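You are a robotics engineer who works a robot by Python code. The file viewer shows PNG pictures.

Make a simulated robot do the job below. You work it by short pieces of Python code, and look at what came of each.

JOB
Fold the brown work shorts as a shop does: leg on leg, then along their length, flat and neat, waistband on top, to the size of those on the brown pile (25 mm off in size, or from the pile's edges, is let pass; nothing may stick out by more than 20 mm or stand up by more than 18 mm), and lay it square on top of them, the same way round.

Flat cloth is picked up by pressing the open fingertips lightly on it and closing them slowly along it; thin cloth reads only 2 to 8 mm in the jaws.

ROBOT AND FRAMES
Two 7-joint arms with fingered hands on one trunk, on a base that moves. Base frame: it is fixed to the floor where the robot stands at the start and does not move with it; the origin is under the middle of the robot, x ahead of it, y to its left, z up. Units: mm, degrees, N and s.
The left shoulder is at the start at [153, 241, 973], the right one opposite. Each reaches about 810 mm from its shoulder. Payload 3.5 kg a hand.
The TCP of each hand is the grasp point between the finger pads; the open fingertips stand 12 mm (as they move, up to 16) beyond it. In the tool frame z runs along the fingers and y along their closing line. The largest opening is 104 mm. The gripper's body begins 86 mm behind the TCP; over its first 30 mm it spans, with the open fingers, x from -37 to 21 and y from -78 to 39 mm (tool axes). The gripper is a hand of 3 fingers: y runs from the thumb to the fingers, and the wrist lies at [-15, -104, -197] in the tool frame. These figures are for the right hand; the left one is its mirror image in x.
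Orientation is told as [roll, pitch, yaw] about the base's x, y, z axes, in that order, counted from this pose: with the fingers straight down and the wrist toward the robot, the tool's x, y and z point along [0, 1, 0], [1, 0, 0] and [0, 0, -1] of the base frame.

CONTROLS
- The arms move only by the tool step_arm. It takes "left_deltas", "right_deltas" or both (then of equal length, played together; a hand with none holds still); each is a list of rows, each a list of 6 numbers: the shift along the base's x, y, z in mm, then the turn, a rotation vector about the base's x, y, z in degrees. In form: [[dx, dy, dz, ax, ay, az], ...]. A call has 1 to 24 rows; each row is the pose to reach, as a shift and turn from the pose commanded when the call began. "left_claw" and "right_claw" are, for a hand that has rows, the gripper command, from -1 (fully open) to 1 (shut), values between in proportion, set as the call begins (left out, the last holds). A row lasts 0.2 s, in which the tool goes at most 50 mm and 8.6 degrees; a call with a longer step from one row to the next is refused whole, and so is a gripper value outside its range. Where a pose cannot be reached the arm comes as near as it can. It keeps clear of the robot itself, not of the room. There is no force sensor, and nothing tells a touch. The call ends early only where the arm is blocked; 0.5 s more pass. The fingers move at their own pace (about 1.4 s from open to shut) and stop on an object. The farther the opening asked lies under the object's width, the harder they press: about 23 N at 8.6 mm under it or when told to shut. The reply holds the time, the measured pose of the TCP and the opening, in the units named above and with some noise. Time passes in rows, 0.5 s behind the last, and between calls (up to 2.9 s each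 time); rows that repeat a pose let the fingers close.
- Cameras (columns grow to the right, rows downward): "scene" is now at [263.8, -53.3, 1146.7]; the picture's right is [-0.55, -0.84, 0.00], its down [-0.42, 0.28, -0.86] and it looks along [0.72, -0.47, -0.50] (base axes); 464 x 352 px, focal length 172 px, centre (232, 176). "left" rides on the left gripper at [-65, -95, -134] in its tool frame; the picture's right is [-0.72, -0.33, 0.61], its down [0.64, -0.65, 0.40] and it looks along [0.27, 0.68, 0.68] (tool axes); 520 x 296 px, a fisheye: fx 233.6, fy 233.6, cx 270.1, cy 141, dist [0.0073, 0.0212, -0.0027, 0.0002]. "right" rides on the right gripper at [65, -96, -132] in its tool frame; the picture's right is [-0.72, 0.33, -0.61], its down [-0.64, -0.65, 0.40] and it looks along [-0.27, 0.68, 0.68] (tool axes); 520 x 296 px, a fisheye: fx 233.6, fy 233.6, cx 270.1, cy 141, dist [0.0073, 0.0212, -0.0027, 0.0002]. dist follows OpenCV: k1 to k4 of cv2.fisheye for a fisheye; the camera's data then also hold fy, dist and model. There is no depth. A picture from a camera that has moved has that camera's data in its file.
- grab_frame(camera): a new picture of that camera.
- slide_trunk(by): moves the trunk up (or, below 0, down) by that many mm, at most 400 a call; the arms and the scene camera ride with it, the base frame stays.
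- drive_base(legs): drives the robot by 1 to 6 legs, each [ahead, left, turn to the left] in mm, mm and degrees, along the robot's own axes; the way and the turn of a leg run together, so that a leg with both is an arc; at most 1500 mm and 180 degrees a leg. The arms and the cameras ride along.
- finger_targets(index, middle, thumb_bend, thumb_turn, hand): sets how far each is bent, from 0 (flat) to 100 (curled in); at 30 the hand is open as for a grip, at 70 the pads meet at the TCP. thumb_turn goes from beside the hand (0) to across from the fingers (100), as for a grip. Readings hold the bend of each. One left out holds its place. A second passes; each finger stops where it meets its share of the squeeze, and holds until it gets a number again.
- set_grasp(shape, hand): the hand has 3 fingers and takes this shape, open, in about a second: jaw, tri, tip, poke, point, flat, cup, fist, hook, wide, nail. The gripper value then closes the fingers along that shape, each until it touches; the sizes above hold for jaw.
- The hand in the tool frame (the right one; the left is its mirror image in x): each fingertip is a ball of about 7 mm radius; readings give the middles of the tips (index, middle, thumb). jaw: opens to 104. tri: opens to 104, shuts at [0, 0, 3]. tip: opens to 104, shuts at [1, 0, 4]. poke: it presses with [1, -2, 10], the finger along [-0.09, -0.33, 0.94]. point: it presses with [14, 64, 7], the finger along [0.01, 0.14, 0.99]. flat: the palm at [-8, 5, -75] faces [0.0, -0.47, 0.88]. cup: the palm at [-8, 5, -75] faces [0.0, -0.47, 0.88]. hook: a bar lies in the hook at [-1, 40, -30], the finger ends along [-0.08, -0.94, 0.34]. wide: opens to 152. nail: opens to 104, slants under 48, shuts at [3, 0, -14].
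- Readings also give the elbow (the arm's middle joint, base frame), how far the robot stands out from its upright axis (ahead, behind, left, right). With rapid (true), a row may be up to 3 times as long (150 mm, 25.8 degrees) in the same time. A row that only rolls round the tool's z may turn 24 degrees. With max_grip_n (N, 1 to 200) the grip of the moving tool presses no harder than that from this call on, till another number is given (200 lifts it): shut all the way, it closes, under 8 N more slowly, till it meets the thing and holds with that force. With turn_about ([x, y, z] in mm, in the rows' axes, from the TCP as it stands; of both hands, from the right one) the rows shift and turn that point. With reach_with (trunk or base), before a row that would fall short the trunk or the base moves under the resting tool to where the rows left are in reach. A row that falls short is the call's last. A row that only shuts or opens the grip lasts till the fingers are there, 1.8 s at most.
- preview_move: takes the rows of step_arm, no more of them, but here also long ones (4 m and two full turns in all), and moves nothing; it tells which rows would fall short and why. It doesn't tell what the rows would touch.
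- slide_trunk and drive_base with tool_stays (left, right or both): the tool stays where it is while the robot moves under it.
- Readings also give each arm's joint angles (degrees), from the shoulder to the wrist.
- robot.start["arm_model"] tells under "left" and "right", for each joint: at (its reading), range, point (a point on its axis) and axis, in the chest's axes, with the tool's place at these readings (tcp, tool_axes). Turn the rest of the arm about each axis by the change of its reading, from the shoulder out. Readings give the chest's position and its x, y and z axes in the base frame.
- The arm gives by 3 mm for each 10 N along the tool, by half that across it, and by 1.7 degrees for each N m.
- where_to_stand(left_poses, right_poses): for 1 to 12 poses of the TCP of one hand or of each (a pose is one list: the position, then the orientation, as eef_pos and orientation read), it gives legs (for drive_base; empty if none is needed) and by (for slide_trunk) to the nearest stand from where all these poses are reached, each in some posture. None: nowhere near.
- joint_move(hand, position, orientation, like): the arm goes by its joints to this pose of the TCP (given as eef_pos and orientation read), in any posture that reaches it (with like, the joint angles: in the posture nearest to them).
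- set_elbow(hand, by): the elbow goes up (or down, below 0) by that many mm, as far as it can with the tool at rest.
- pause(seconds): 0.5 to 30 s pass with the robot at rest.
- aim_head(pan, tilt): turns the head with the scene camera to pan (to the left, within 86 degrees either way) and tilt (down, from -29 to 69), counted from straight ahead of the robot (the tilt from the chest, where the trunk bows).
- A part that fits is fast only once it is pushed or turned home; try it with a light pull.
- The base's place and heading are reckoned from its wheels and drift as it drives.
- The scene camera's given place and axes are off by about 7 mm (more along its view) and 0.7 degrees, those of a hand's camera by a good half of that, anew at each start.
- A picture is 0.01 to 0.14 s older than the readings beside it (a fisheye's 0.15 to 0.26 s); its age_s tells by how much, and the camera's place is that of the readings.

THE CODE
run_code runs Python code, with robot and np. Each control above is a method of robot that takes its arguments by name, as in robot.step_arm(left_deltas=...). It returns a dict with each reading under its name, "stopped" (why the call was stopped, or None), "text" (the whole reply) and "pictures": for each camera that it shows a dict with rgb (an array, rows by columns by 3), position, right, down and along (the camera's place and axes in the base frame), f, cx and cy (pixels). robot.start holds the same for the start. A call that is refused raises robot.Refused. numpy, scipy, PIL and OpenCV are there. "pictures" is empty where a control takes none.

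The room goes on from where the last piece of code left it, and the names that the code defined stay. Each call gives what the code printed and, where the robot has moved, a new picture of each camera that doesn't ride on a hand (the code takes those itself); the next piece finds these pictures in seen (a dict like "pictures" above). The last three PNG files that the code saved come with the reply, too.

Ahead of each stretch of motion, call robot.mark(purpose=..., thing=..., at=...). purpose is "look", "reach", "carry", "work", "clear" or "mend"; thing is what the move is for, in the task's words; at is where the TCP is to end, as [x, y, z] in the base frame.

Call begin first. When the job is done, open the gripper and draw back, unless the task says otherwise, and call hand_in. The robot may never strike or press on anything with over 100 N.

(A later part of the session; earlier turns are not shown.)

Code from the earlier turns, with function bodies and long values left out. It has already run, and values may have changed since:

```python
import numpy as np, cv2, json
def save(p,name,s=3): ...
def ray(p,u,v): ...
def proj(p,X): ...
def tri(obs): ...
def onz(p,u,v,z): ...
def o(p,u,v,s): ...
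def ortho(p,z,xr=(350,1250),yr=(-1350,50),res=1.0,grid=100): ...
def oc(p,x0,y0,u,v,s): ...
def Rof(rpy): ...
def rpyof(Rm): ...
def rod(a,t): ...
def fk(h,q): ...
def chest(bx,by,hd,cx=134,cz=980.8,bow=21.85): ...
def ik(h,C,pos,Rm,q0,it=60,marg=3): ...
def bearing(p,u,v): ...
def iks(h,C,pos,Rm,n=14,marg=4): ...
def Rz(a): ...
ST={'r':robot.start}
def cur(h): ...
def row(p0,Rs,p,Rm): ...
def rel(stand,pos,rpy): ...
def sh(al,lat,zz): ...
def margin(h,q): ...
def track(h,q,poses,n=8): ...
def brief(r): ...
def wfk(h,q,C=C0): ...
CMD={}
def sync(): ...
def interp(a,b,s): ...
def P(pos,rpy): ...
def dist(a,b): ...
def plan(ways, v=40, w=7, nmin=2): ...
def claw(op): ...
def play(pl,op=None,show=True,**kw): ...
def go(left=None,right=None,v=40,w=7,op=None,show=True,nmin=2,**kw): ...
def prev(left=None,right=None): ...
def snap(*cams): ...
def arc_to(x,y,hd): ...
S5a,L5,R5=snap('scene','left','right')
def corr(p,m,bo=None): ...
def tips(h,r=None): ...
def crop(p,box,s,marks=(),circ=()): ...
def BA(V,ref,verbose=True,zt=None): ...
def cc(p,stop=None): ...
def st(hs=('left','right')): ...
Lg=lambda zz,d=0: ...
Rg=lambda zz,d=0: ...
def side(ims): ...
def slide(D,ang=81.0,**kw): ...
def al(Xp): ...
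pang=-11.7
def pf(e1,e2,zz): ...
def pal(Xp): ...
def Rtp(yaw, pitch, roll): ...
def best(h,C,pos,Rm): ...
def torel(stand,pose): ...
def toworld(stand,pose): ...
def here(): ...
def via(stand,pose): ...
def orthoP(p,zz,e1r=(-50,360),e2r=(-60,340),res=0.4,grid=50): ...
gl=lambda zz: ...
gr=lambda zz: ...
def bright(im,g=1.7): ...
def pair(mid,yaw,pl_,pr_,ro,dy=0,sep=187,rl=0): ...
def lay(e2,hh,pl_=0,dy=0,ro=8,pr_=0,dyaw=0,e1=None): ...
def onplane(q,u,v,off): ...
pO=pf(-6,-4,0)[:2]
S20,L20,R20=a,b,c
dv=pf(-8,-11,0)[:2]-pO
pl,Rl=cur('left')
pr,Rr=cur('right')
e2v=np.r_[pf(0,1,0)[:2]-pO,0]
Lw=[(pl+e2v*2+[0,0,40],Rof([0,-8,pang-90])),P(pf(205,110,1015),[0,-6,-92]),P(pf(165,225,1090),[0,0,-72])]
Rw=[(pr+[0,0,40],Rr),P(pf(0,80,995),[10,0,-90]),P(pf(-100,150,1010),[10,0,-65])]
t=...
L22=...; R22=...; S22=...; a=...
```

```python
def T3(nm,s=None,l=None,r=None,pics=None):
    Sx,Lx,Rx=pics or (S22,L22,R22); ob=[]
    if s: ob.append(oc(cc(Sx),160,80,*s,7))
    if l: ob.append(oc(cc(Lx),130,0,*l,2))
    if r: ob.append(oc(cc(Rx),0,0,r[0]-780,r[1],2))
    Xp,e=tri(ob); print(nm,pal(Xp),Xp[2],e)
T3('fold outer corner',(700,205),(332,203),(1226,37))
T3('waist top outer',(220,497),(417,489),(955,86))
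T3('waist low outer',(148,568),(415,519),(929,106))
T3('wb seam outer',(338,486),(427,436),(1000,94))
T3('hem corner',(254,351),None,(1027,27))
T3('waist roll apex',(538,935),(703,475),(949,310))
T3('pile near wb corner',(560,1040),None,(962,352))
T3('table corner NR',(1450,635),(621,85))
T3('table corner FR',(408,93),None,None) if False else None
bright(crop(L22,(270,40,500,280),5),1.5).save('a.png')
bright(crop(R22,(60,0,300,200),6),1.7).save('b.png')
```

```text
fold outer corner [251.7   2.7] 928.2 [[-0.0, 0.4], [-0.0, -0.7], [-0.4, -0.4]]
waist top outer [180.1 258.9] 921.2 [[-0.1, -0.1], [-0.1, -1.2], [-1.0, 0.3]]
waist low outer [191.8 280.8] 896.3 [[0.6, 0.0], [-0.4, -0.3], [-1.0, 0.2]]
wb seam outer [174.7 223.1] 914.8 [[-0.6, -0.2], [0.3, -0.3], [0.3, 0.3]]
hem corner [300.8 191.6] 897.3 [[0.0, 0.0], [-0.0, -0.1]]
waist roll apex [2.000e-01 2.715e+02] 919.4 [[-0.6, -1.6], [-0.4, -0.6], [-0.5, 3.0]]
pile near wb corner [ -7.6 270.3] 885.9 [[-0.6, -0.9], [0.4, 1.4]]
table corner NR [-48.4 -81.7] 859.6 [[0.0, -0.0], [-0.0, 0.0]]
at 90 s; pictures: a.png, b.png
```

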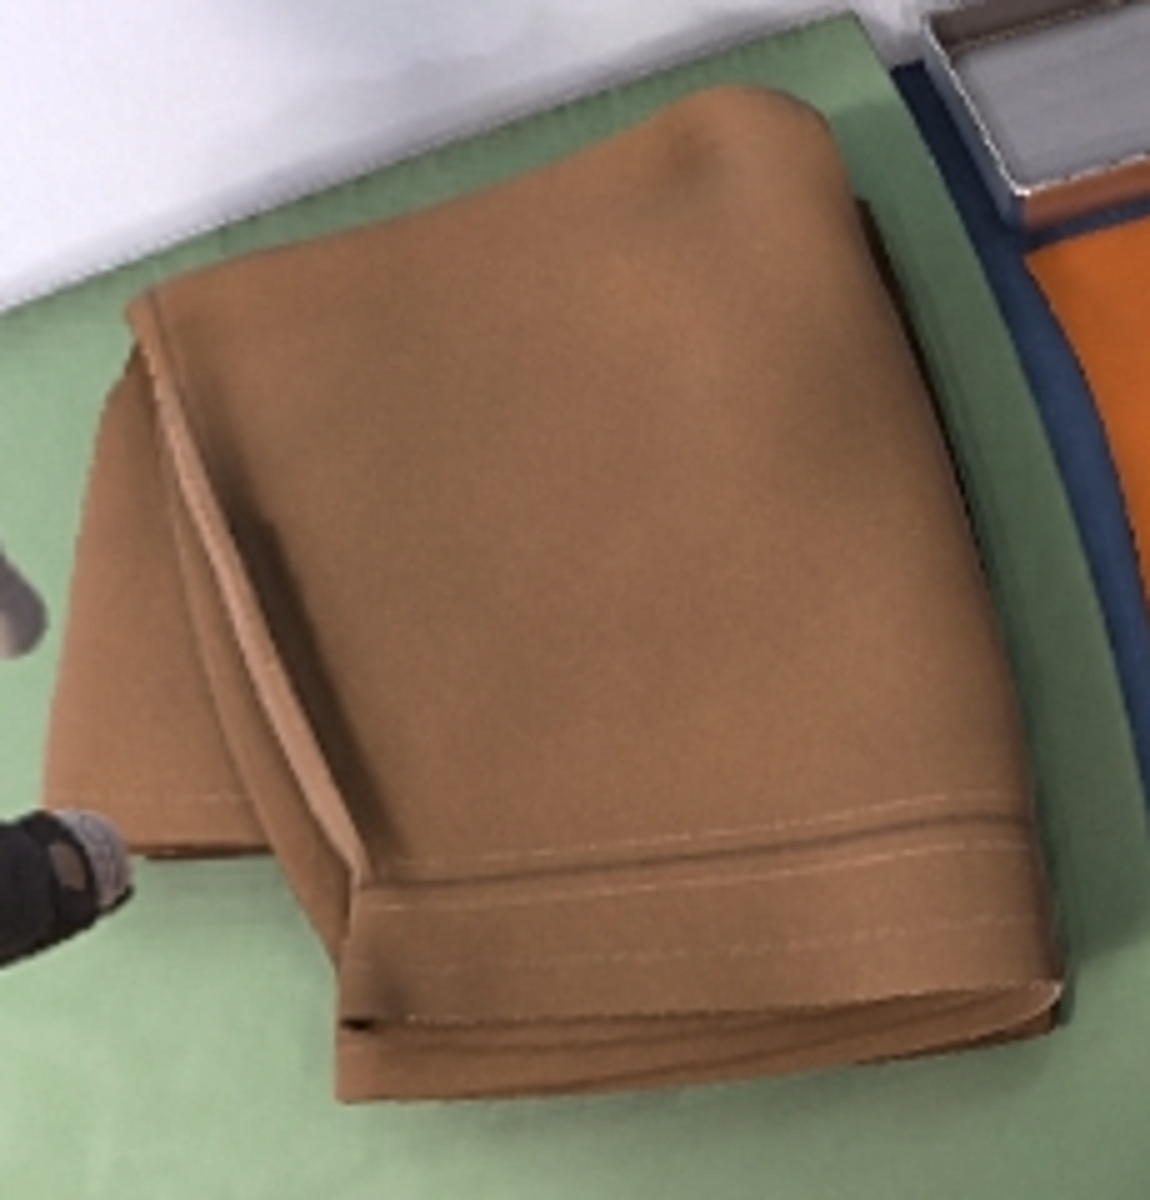

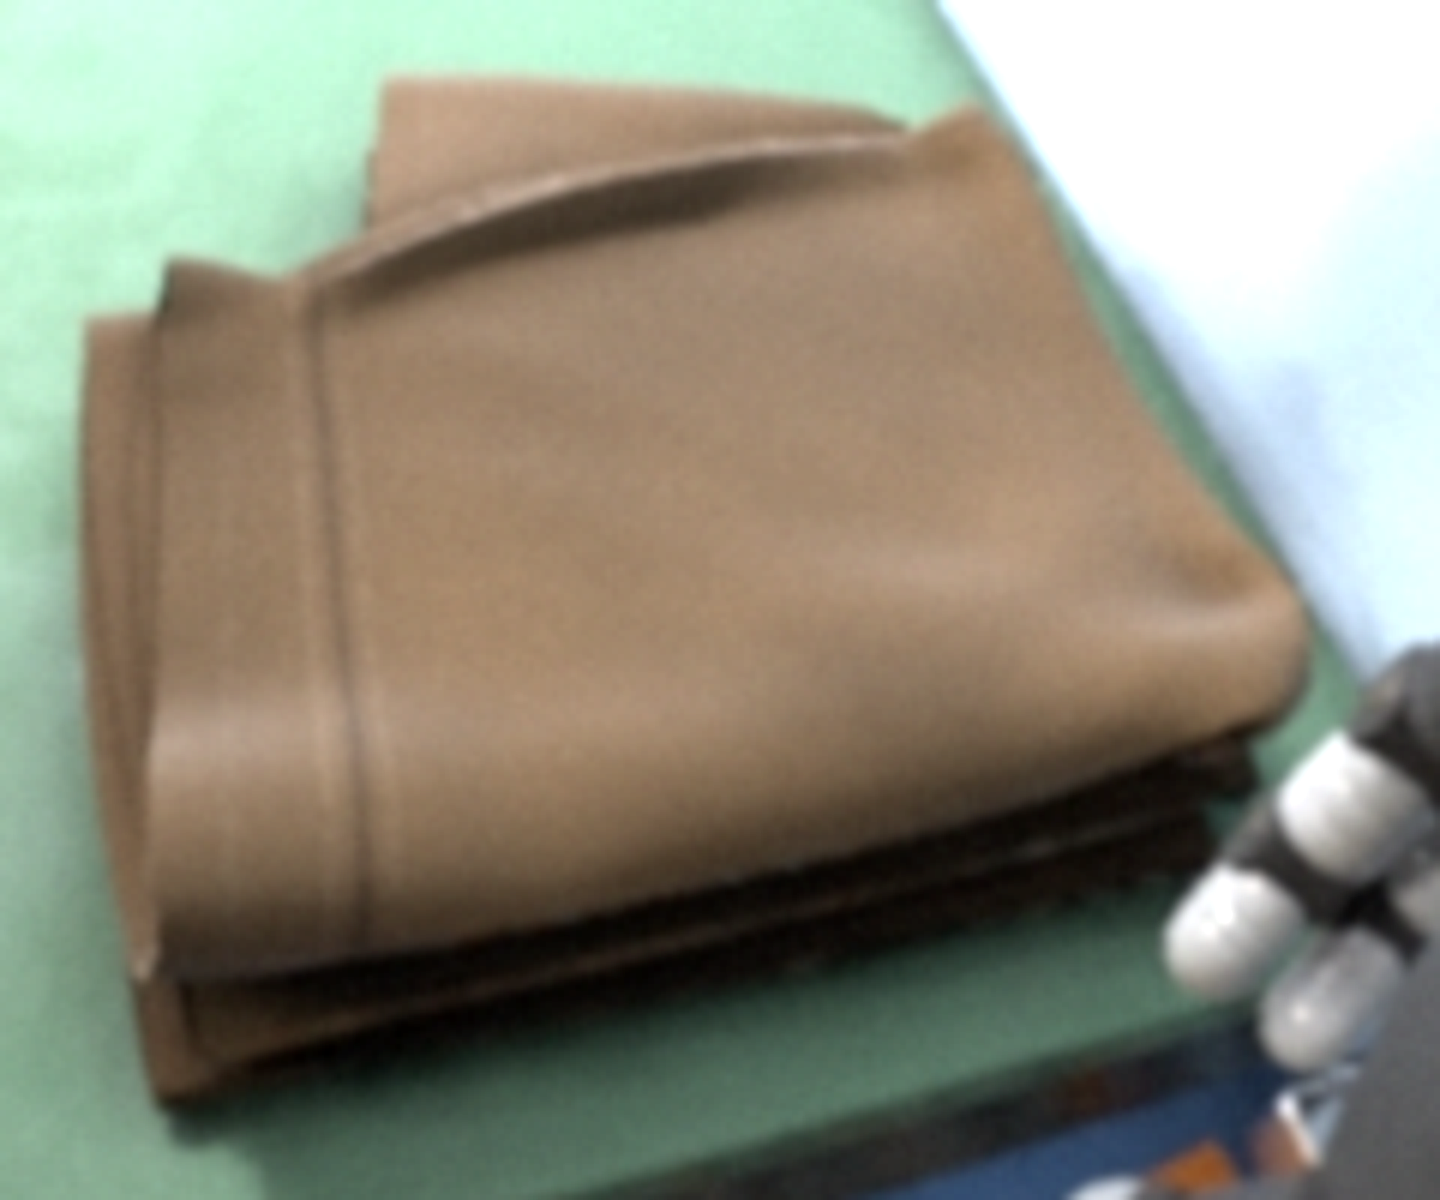

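```python
Lc=lambda e1,e2,zz,pt=0:P(pf(e1,e2,zz),[0,pt,pang])
prev([Lc(172,243,955),Lc(172,243,915),Lc(188,264,915)])
robot.mark(purpose="mend",thing="the top waist corner of the folded shorts",at=[float(x) for x in pf(172,243,916)])
go([P(pf(168,236,1010),[0,0,-35]),Lc(172,243,950)],op={'left':34},w=8,show=False); st(['left'])
a,b,c=snap('scene','left','right'); S23,L23,R23=a,b,c
bright(crop(b,(200,0,520,296),4),1.4).save('a.png')
side([bright(crop(a,(160,100,260,200),7),1.6),bright(crop(c,(50,0,150,100),7),1.6)]).save('b.png')
side([orthoP(cc(b),905,res=0.5),orthoP(cc(L22),905,res=0.5)]).save('c.png')
```

```text
every row is in reach
left fingertips at the last pose, as now bent (base frame): [[616.0, -807.0, 911.0], [620.0, -791.0, 911.0], [574.0, -792.0, 912.0]]
left err [ 0.4  0.1 -0.6] [-0.  -0.1  0. ] pos [ 576.6 -814.8  949.4] op 33.1 bend [57.0, 57.0, 57.0, 100.0] tipz [938.5 937.8 940.3] elb [652.9, -561.0, 1143.0]
at 92 s; pictures: scene, a.png, b.png, c.png
```

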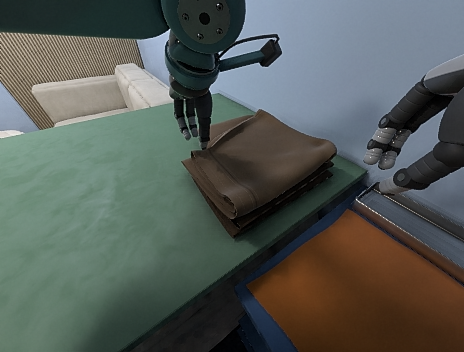

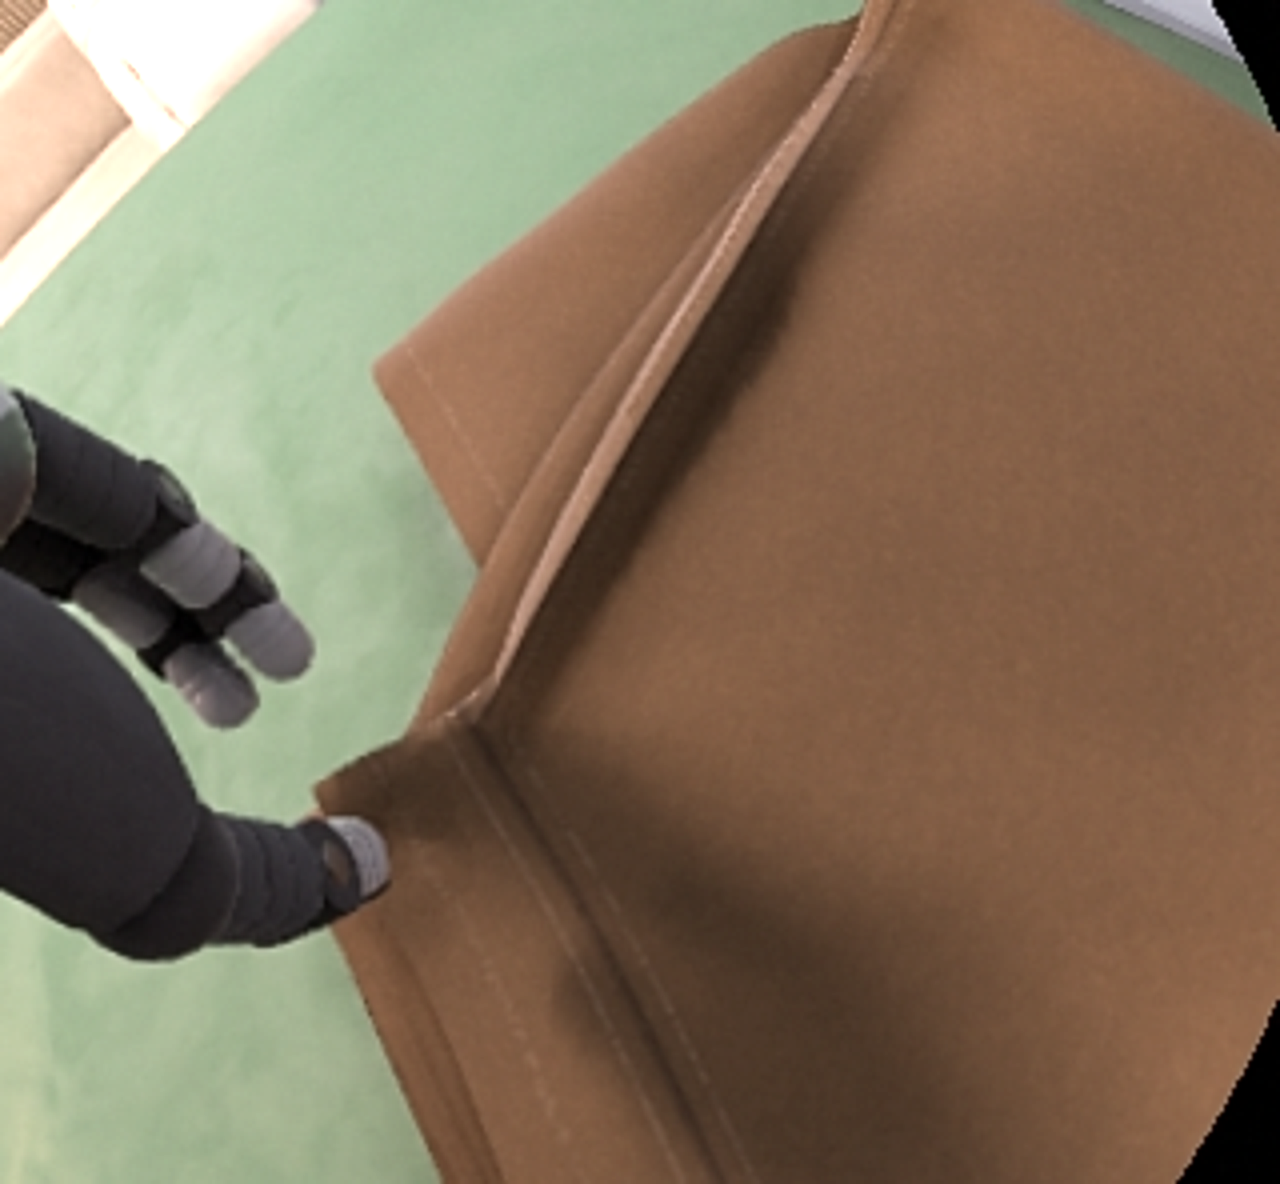

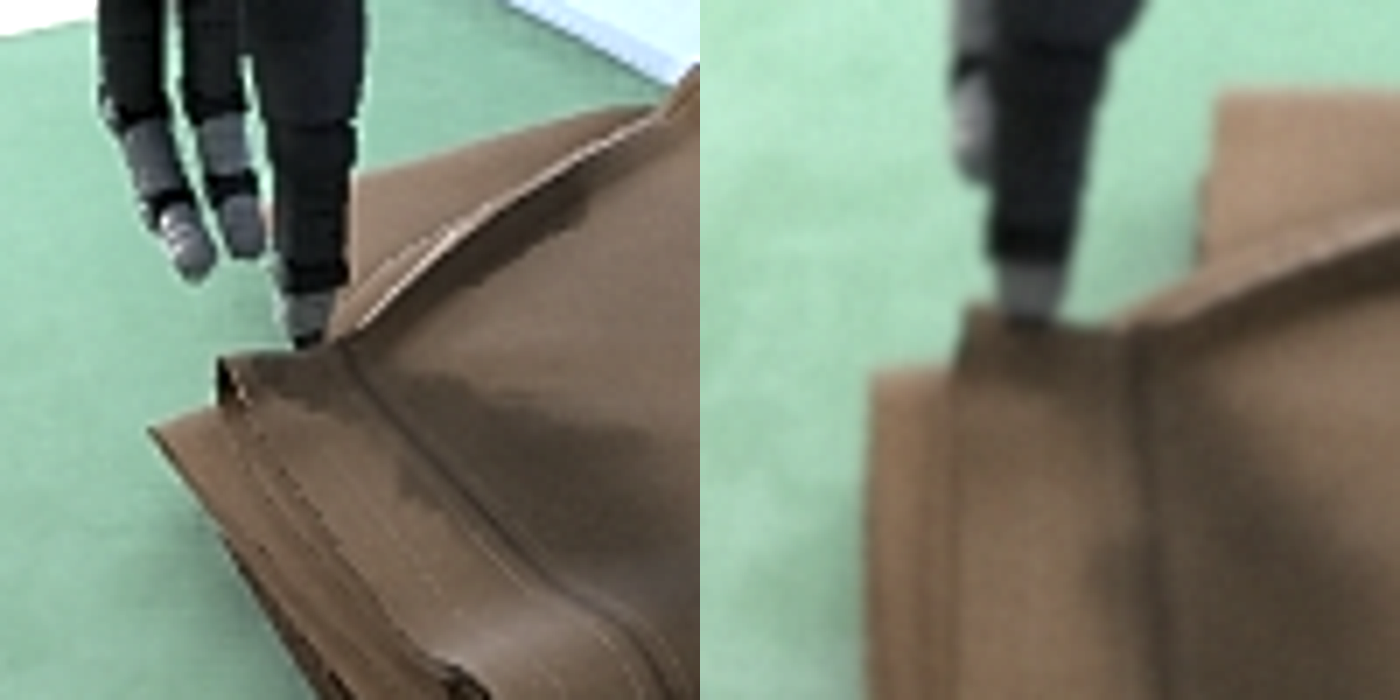

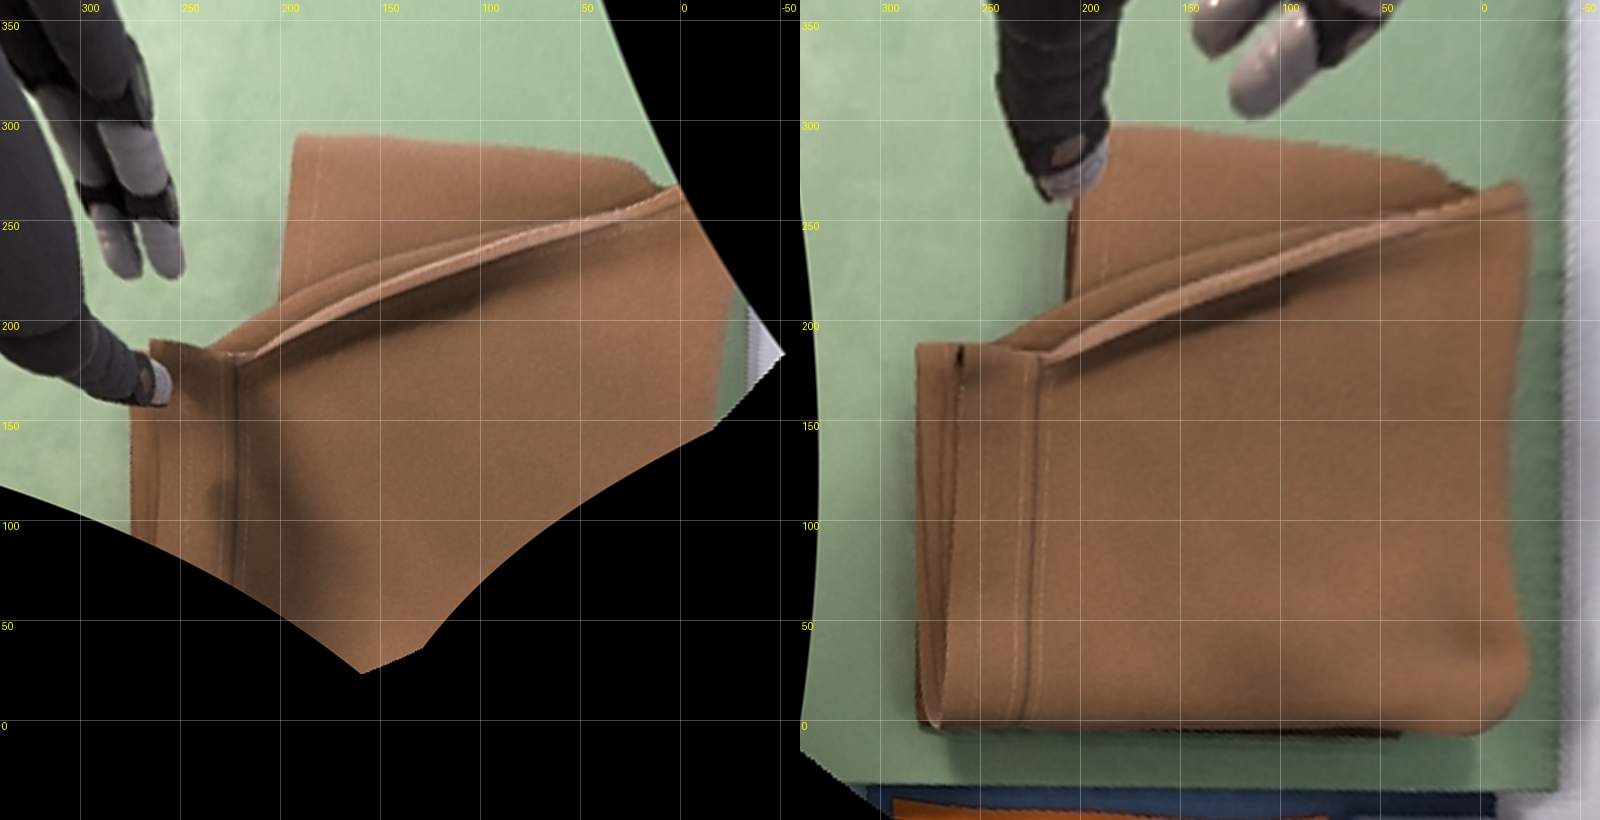

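```python
go(Lc(176,243,913.5),v=15,show=False); st(['left'])
go(Lc(173,243,913),op={'left':0},nmin=6,show=False,max_grip_n=7.5); st(['left']); print(ST['r']['left_fingertips'])
a,b,c=snap('scene','left','right'); S24,L24,R24=a,b,c
bright(crop(b,(200,60,420,296),4),1.4).save('a.png')
side([bright(crop(a,(160,100,260,200),7),1.6),bright(crop(c,(50,0,150,100),7),1.6)]).save('b.png')
```

```text
left err [ 0.1  0.5 -0.4] [-0.1 -0.1 -0.1] pos [ 580.2 -815.2  913.1] op 33.1 bend [57.0, 57.0, 57.0, 100.0] tipz [902.3 901.5 904. ] elb [662.0, -566.0, 1127.0]
left err [ 0.5 -0.2  0.1] [-0.1 -0.1 -0.1] pos [ 577.7 -815.3  913.1] op 0.0 bend [70.0, 71.0, 70.0, 100.0] tipz [901.8 900.9 902.4] elb [661.0, -568.0, 1127.0]
[[-5.7, 2.8, 4.3], [11.0, 1.8, 5.2], [0.9, -9.1, 3.7]]
at 96 s; pictures: scene, a.png, b.png
```

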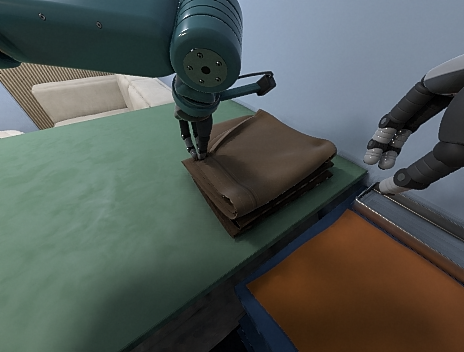

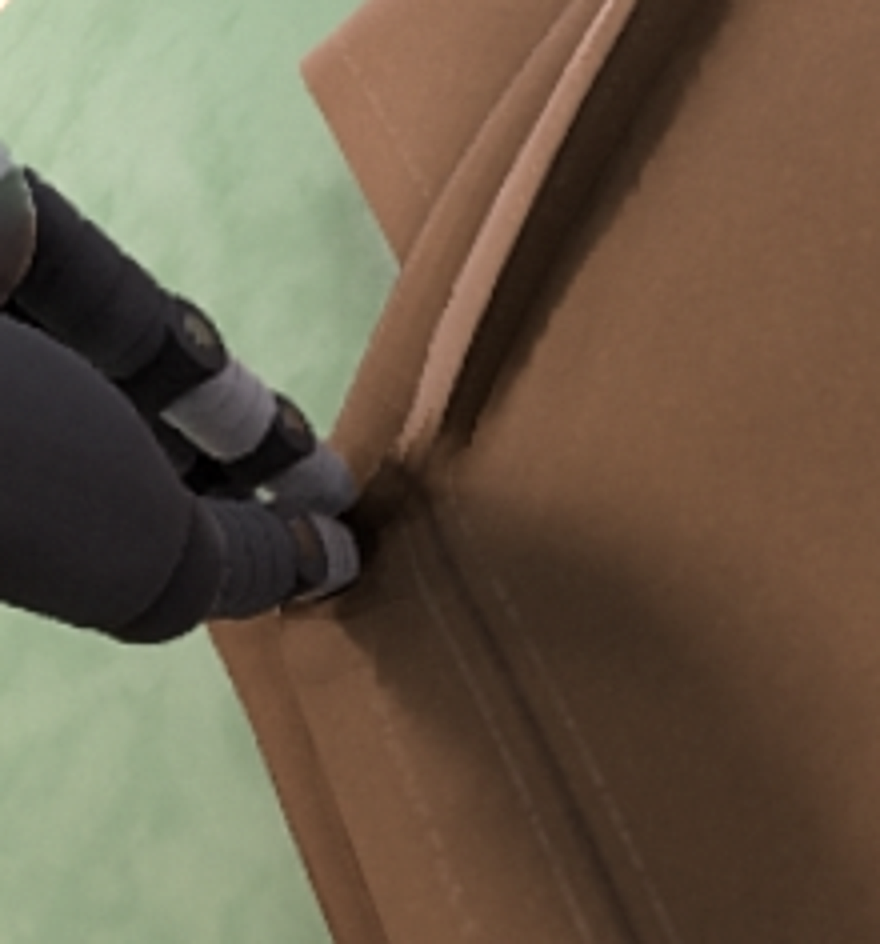

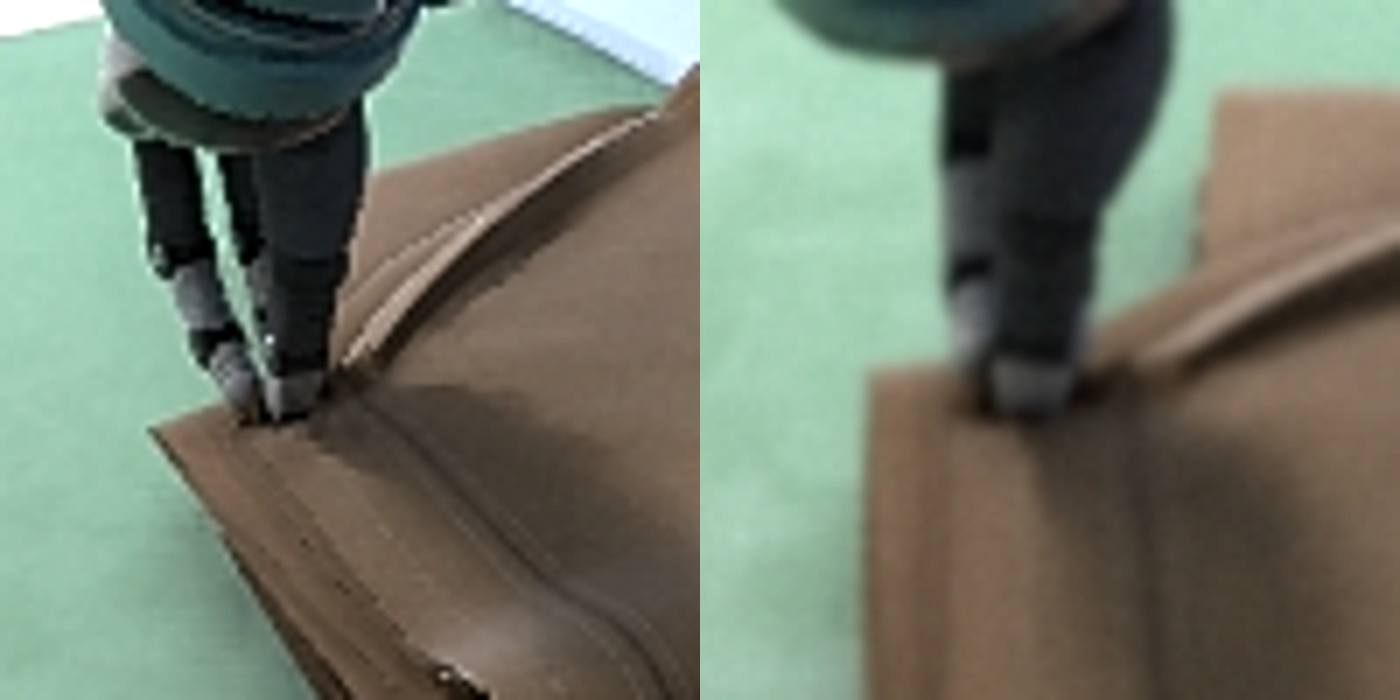

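```python
go(Lc(180,252,915.5),v=4,show=False,max_grip_n=15); st(['left']); print(ST['r']['left_fingertips'])
a,b,c=snap('scene','left','right'); S25,L25,R25=a,b,c
bright(crop(b,(200,60,420,296),4),1.4).save('a.png')
side([bright(crop(p,(170,100,345,245),4),1.6) for p in (S24,a)]).save('b.png')
side([bright(crop(p,(60,0,290,190),3),1.6) for p in (R24,c)]).save('c.png')
```

```text
left err [0.  0.  0.1] [-0.1 -0.1 -0.1] pos [ 585.9 -807.7  915.6] op 0.0 bend [71.0, 71.0, 70.0, 100.0] tipz [907.1 903.4 906.3] elb [667.0, -558.0, 1126.0]
[[-7.0, -3.1, 1.5], [10.8, 3.0, 5.2], [0.2, -1.9, 2.3]]
at 97 s; pictures: scene, a.png, b.png, c.png
```

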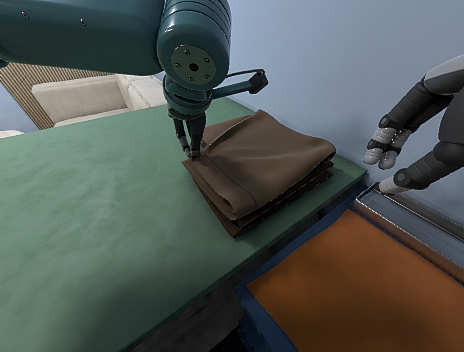

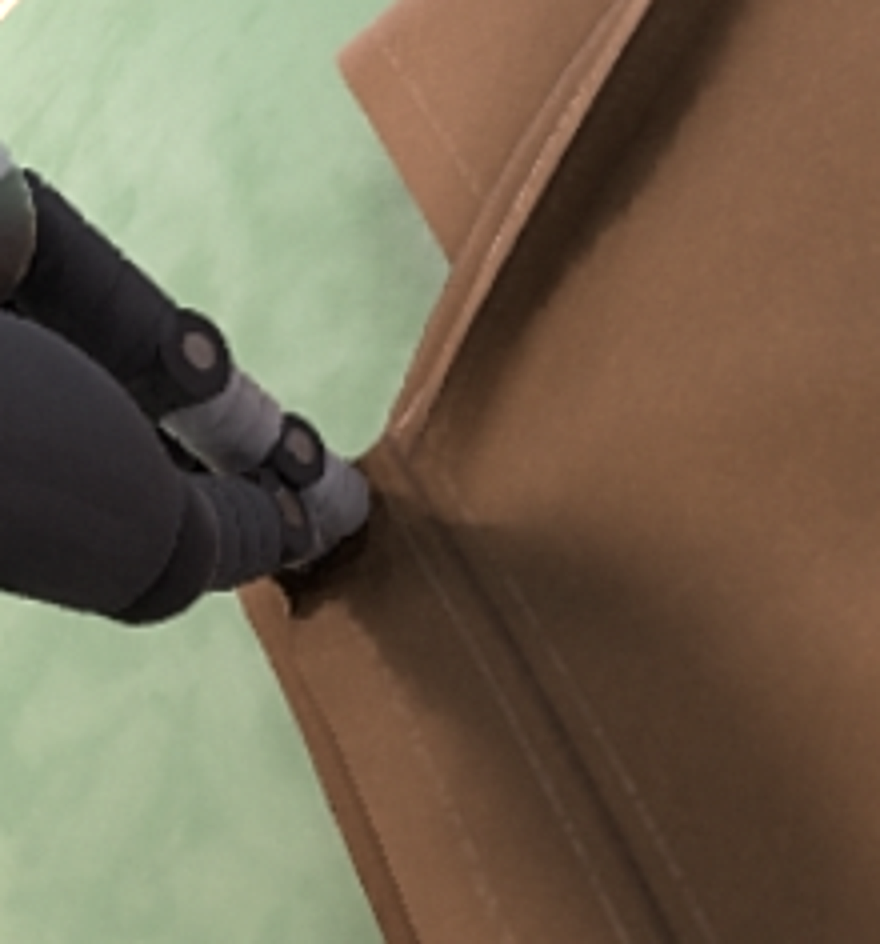

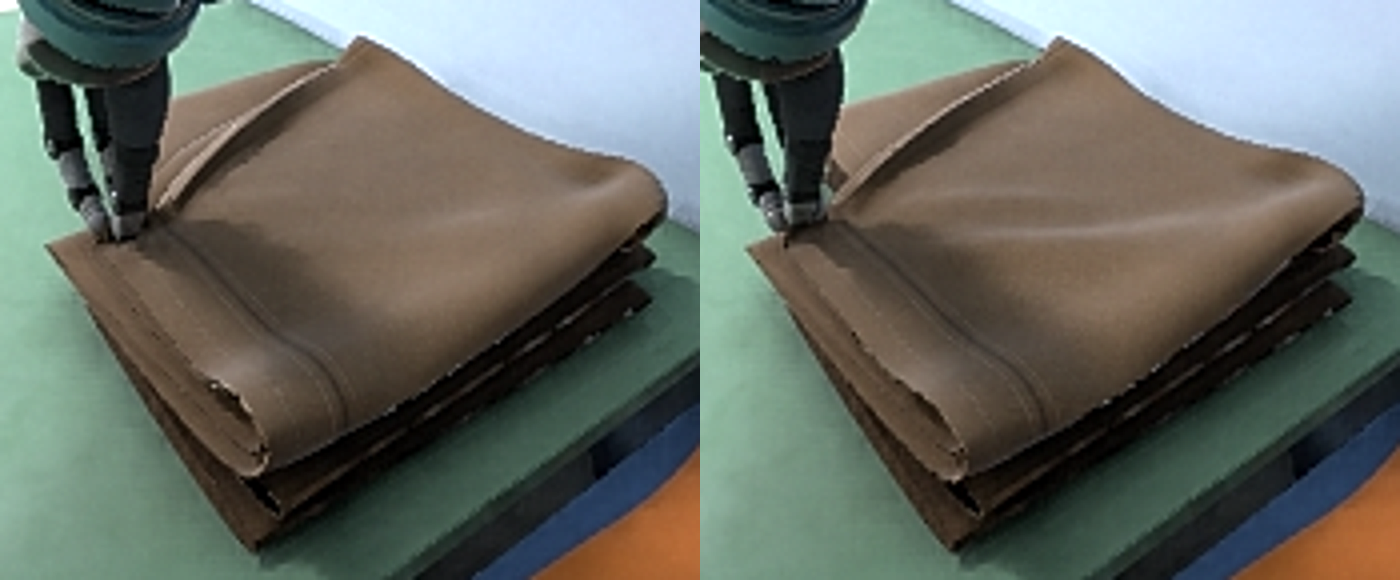

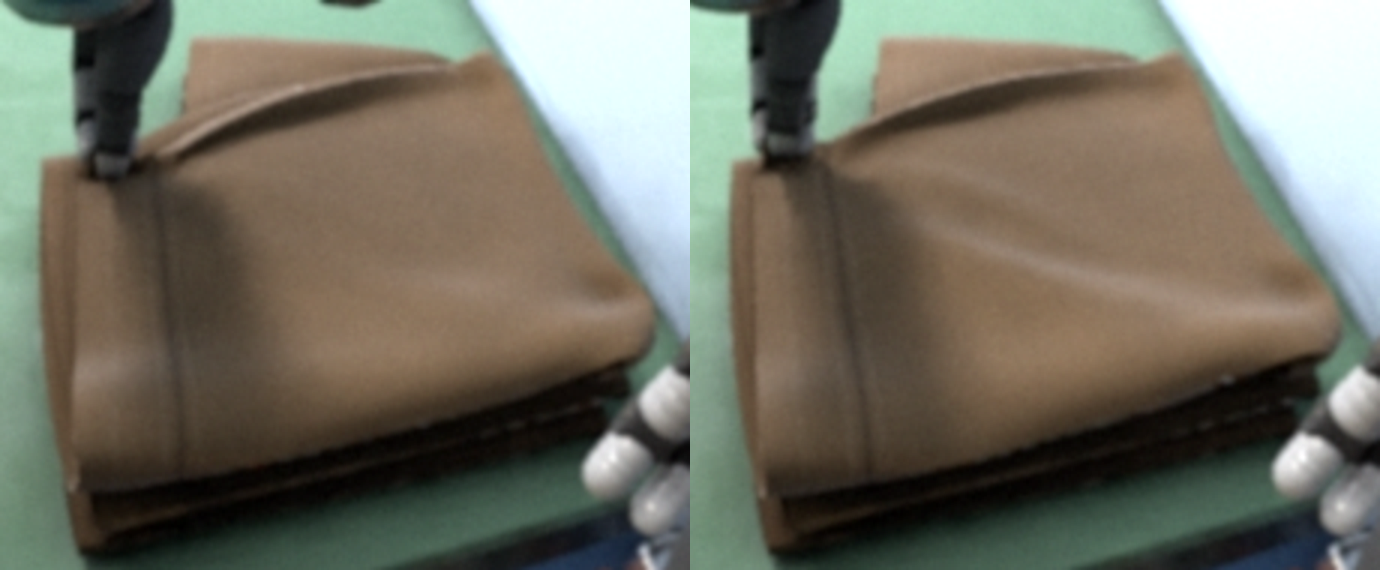

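```python
go(Lc(182,264,915),v=4,show=False); st(['left']); print(ST['r']['left_fingertips'])
a,b,c=snap('scene','left','right'); S26,L26,R26=a,b,c
bright(crop(b,(200,0,500,296),4),1.4).save('a.png')
side([bright(crop(p,(170,100,345,245),4),1.6) for p in (S25,a)]).save('b.png')
side([bright(crop(p,(60,0,290,190),3),1.6) for p in (R25,c)]).save('c.png')
```

```text
left err [ 0.7 -0.  -0.1] [-0.1 -0.1 -0.1] pos [ 591.  -796.4  914.9] op 0.0 bend [72.0, 68.0, 70.0, 100.0] tipz [905.5 900.6 906.1] elb [674.0, -548.0, 1125.0]
[[-2.6, -3.7, 2.4], [10.8, 5.3, 7.3], [5.2, -2.5, 1.8]]
at 102 s; pictures: scene, a.png, b.png, c.png
```

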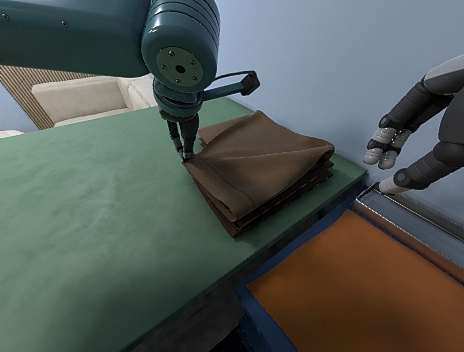

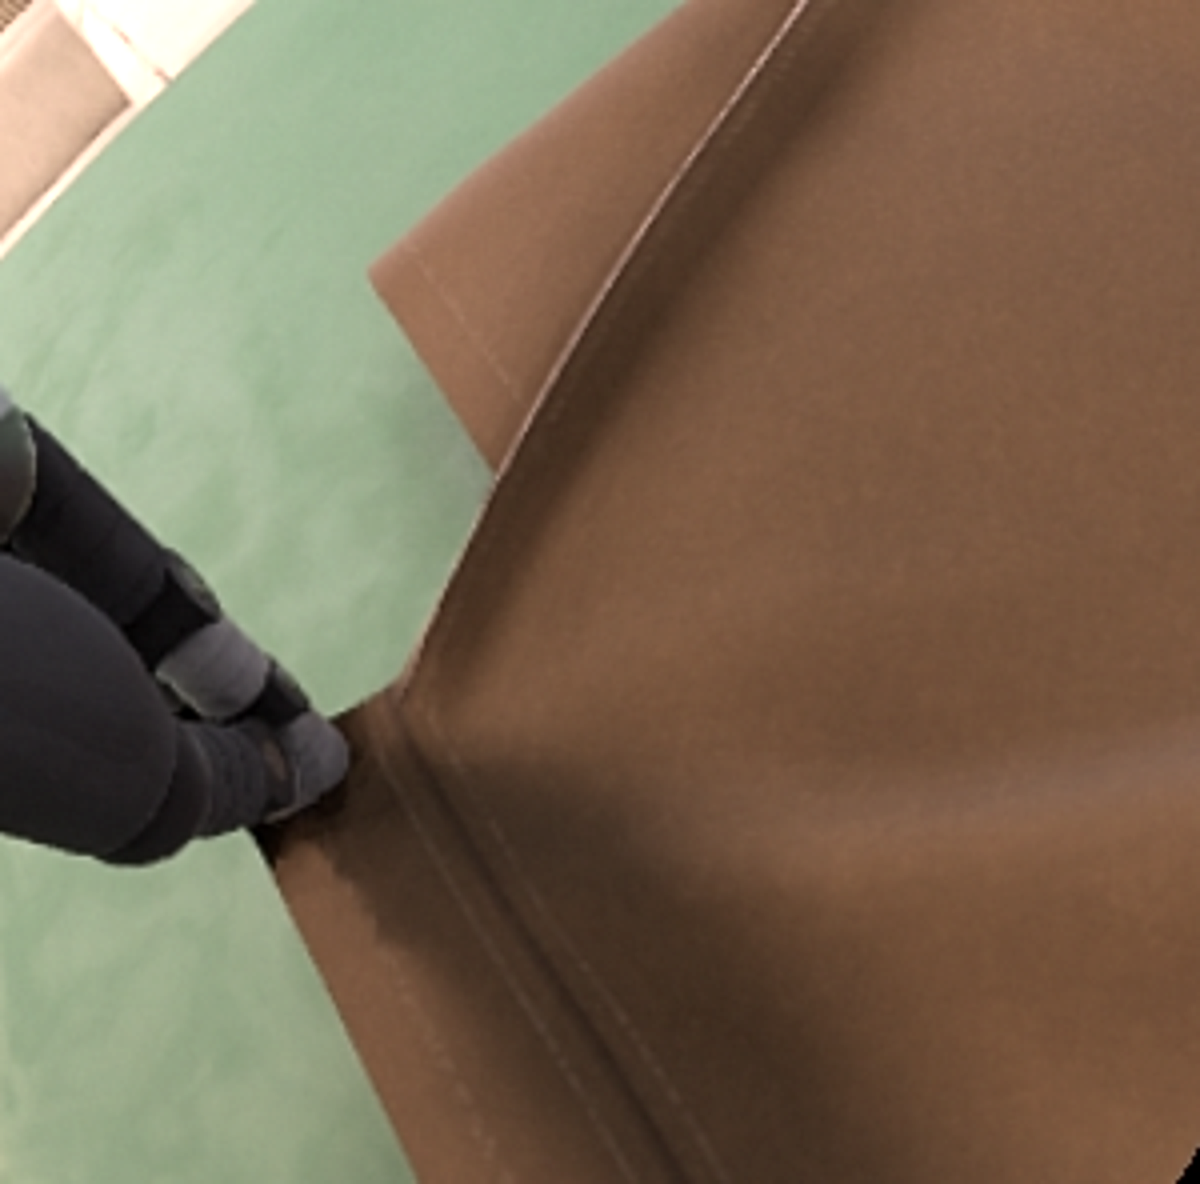

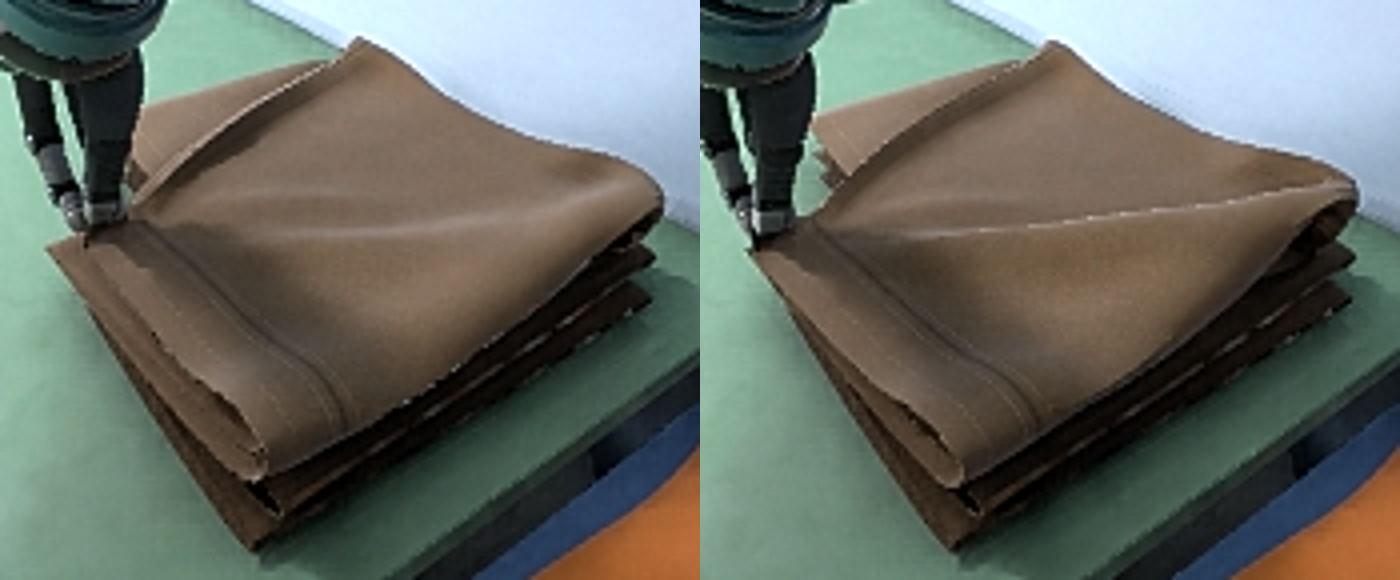

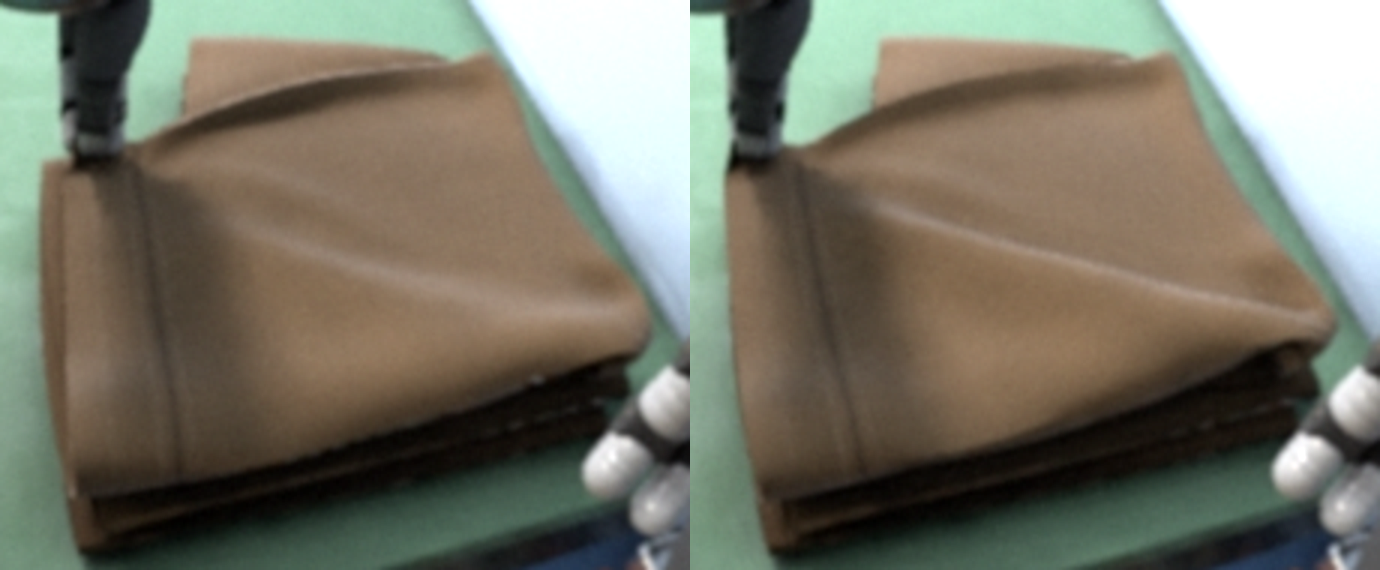

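```python
Rc=lambda e1,e2,zz,yaw=-55:P(pf(e1,e2,zz),[0,0,yaw])
prev(right=[Rc(24,18,975),Rc(24,18,905)])
robot.mark(purpose="work",thing="press the fold of the shorts flat",at=[float(x) for x in pf(24,18,906)])
go(right=[Rc(10,35,985),Rc(24,18,965)],op={'right':16},show=False,max_grip_n=200)
a,b,c=snap('scene','left','right'); S27,L27,R27=a,b,c
go(right=Rc(24,18,911),v=10,show=False); st(['right'])
a,b,c=snap('scene','left','right'); S28,L28,R28=a,b,c
side([bright(crop(p,(170,90,355,245),4),1.6) for p in (S27,a)]).save('b.png')
side([bright(crop(p,(60,0,360,296),2),1.6) for p in (R27,c)]).save('c.png')
```

```text
every row is in reach
right fingertips at the last pose, as now bent (base frame): [[403.0, -1020.0, 901.0], [390.0, -1030.0, 902.0], [373.0, -986.0, 902.0]]
right err [0.1 0.  1.3] [-0.2 -0.3  0.1] pos [  385.8 -1005.2   912.3] op 15.2 bend [64.0, 64.0, 64.0, 100.0] tipz [901.2 901.3 902.4] elb [34.0, -932.0, 1084.0]
at 105 s; pictures: scene, b.png, c.png
```

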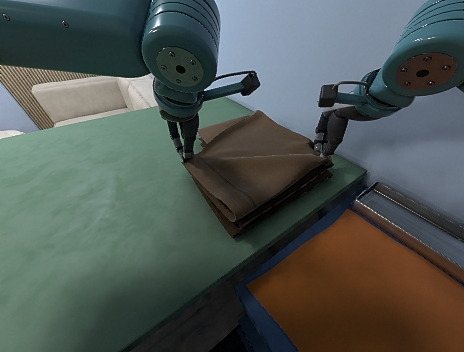

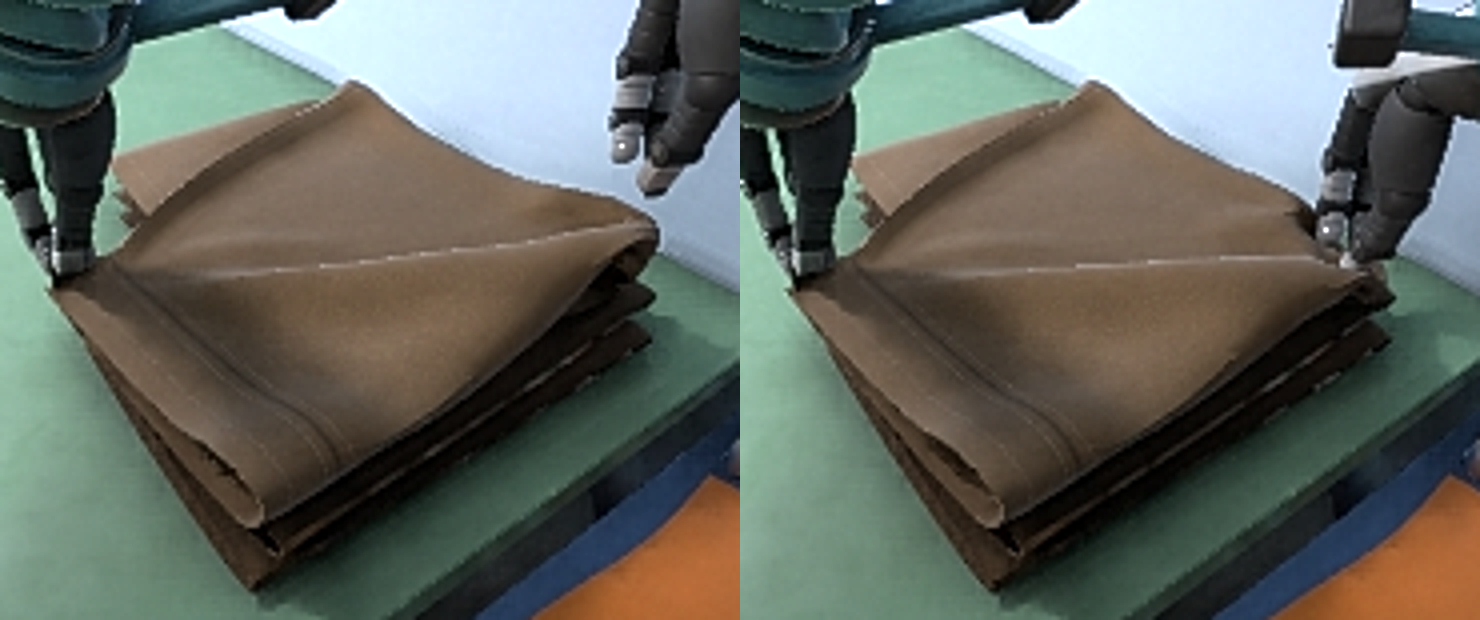

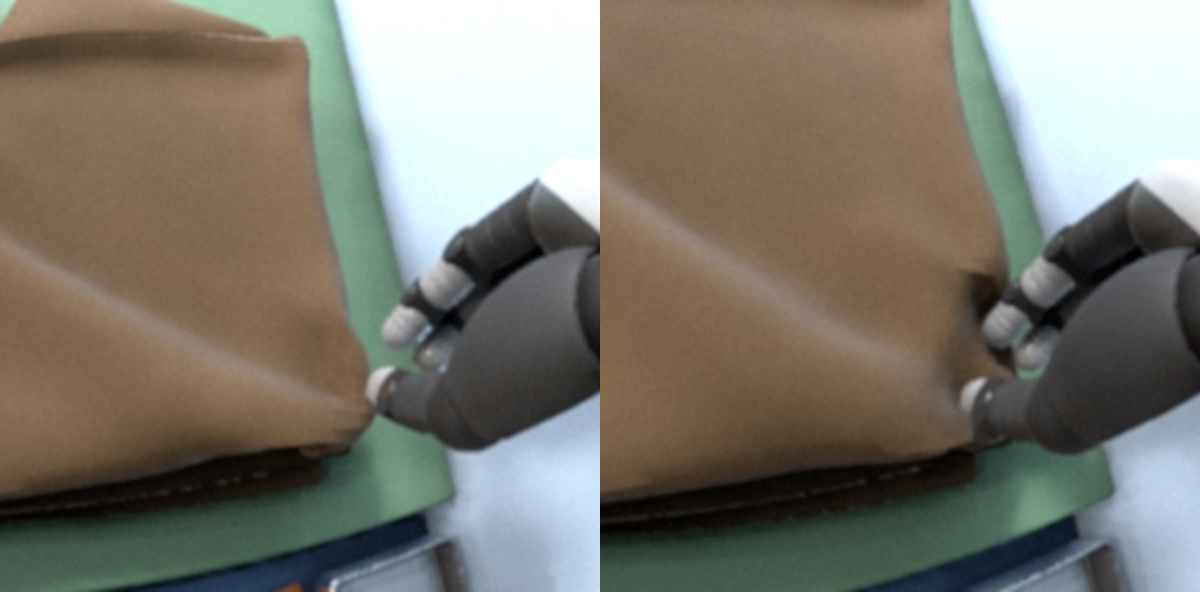

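```python
go(right=Rc(24,18,903),nmin=4,show=False); st(['right'])
robot.mark(purpose="clear",thing="the waist corner of the shorts",at=[float(x) for x in pf(180,240,1060)])
go(Lc(186,264,917),op={'left':20},nmin=3,show=False); st(['left'])
go([Lc(196,264,935),Lc(190,260,975),P(pf(175,235,1070),[0,0,-68])],[Rc(24,18,903),Rc(24,18,950),Rc(10,30,985)],v=25,w=8,show=False); st()
a,b,c=snap('scene','left','right'); S29,L29,R29=a,b,c
side([bright(crop(b,(130,0,520,296),2),1.3),bright(crop(c,(0,0,390,296),2),1.3)]).save('a.png')
bright(crop(a,(160,80,370,260),7),1.6).save('b.png')
side([orthoP(cc(b),905,res=0.5),orthoP(cc(L22),905,res=0.5)]).save('c.png')
```

```text
right err [ 0.1 -0.3  5. ] [-0.3 -0.3  0.1] pos [  385.8 -1005.5   908. ] op 16.6 bend [64.0, 64.0, 62.0, 100.0] tipz [898.  897.  898.8] elb [33.9, -933.0, 1082.0]
left err [0.  0.9 0.5] [-0.1 -0.2 -0.1] pos [ 594.2 -796.3  917.5] op 22.4 bend [62.0, 62.0, 61.0, 100.0] tipz [906.2 905.7 907.8] elb [675.0, -547.0, 1125.0]
left err [0.8 0.6 0. ] [ 0.  -0.1 -0.2] pos [ 578.3 -822.8 1070. ] op 21.7 bend [62.0, 63.0, 61.0, 100.0] tipz [1058.6 1059.2 1060. ] elb [682.0, -507.0, 1140.0]
right err [0.6 0.7 0. ] [-0.1 -0.1  0.1] pos [ 375. -990.  985.] op 15.9 bend [64.0, 64.0, 64.0, 100.0] tipz [974.2 973.9 975.2] elb [30.0, -917.0, 1117.0]
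at 110 s; pictures: scene, a.png, b.png, c.png
```

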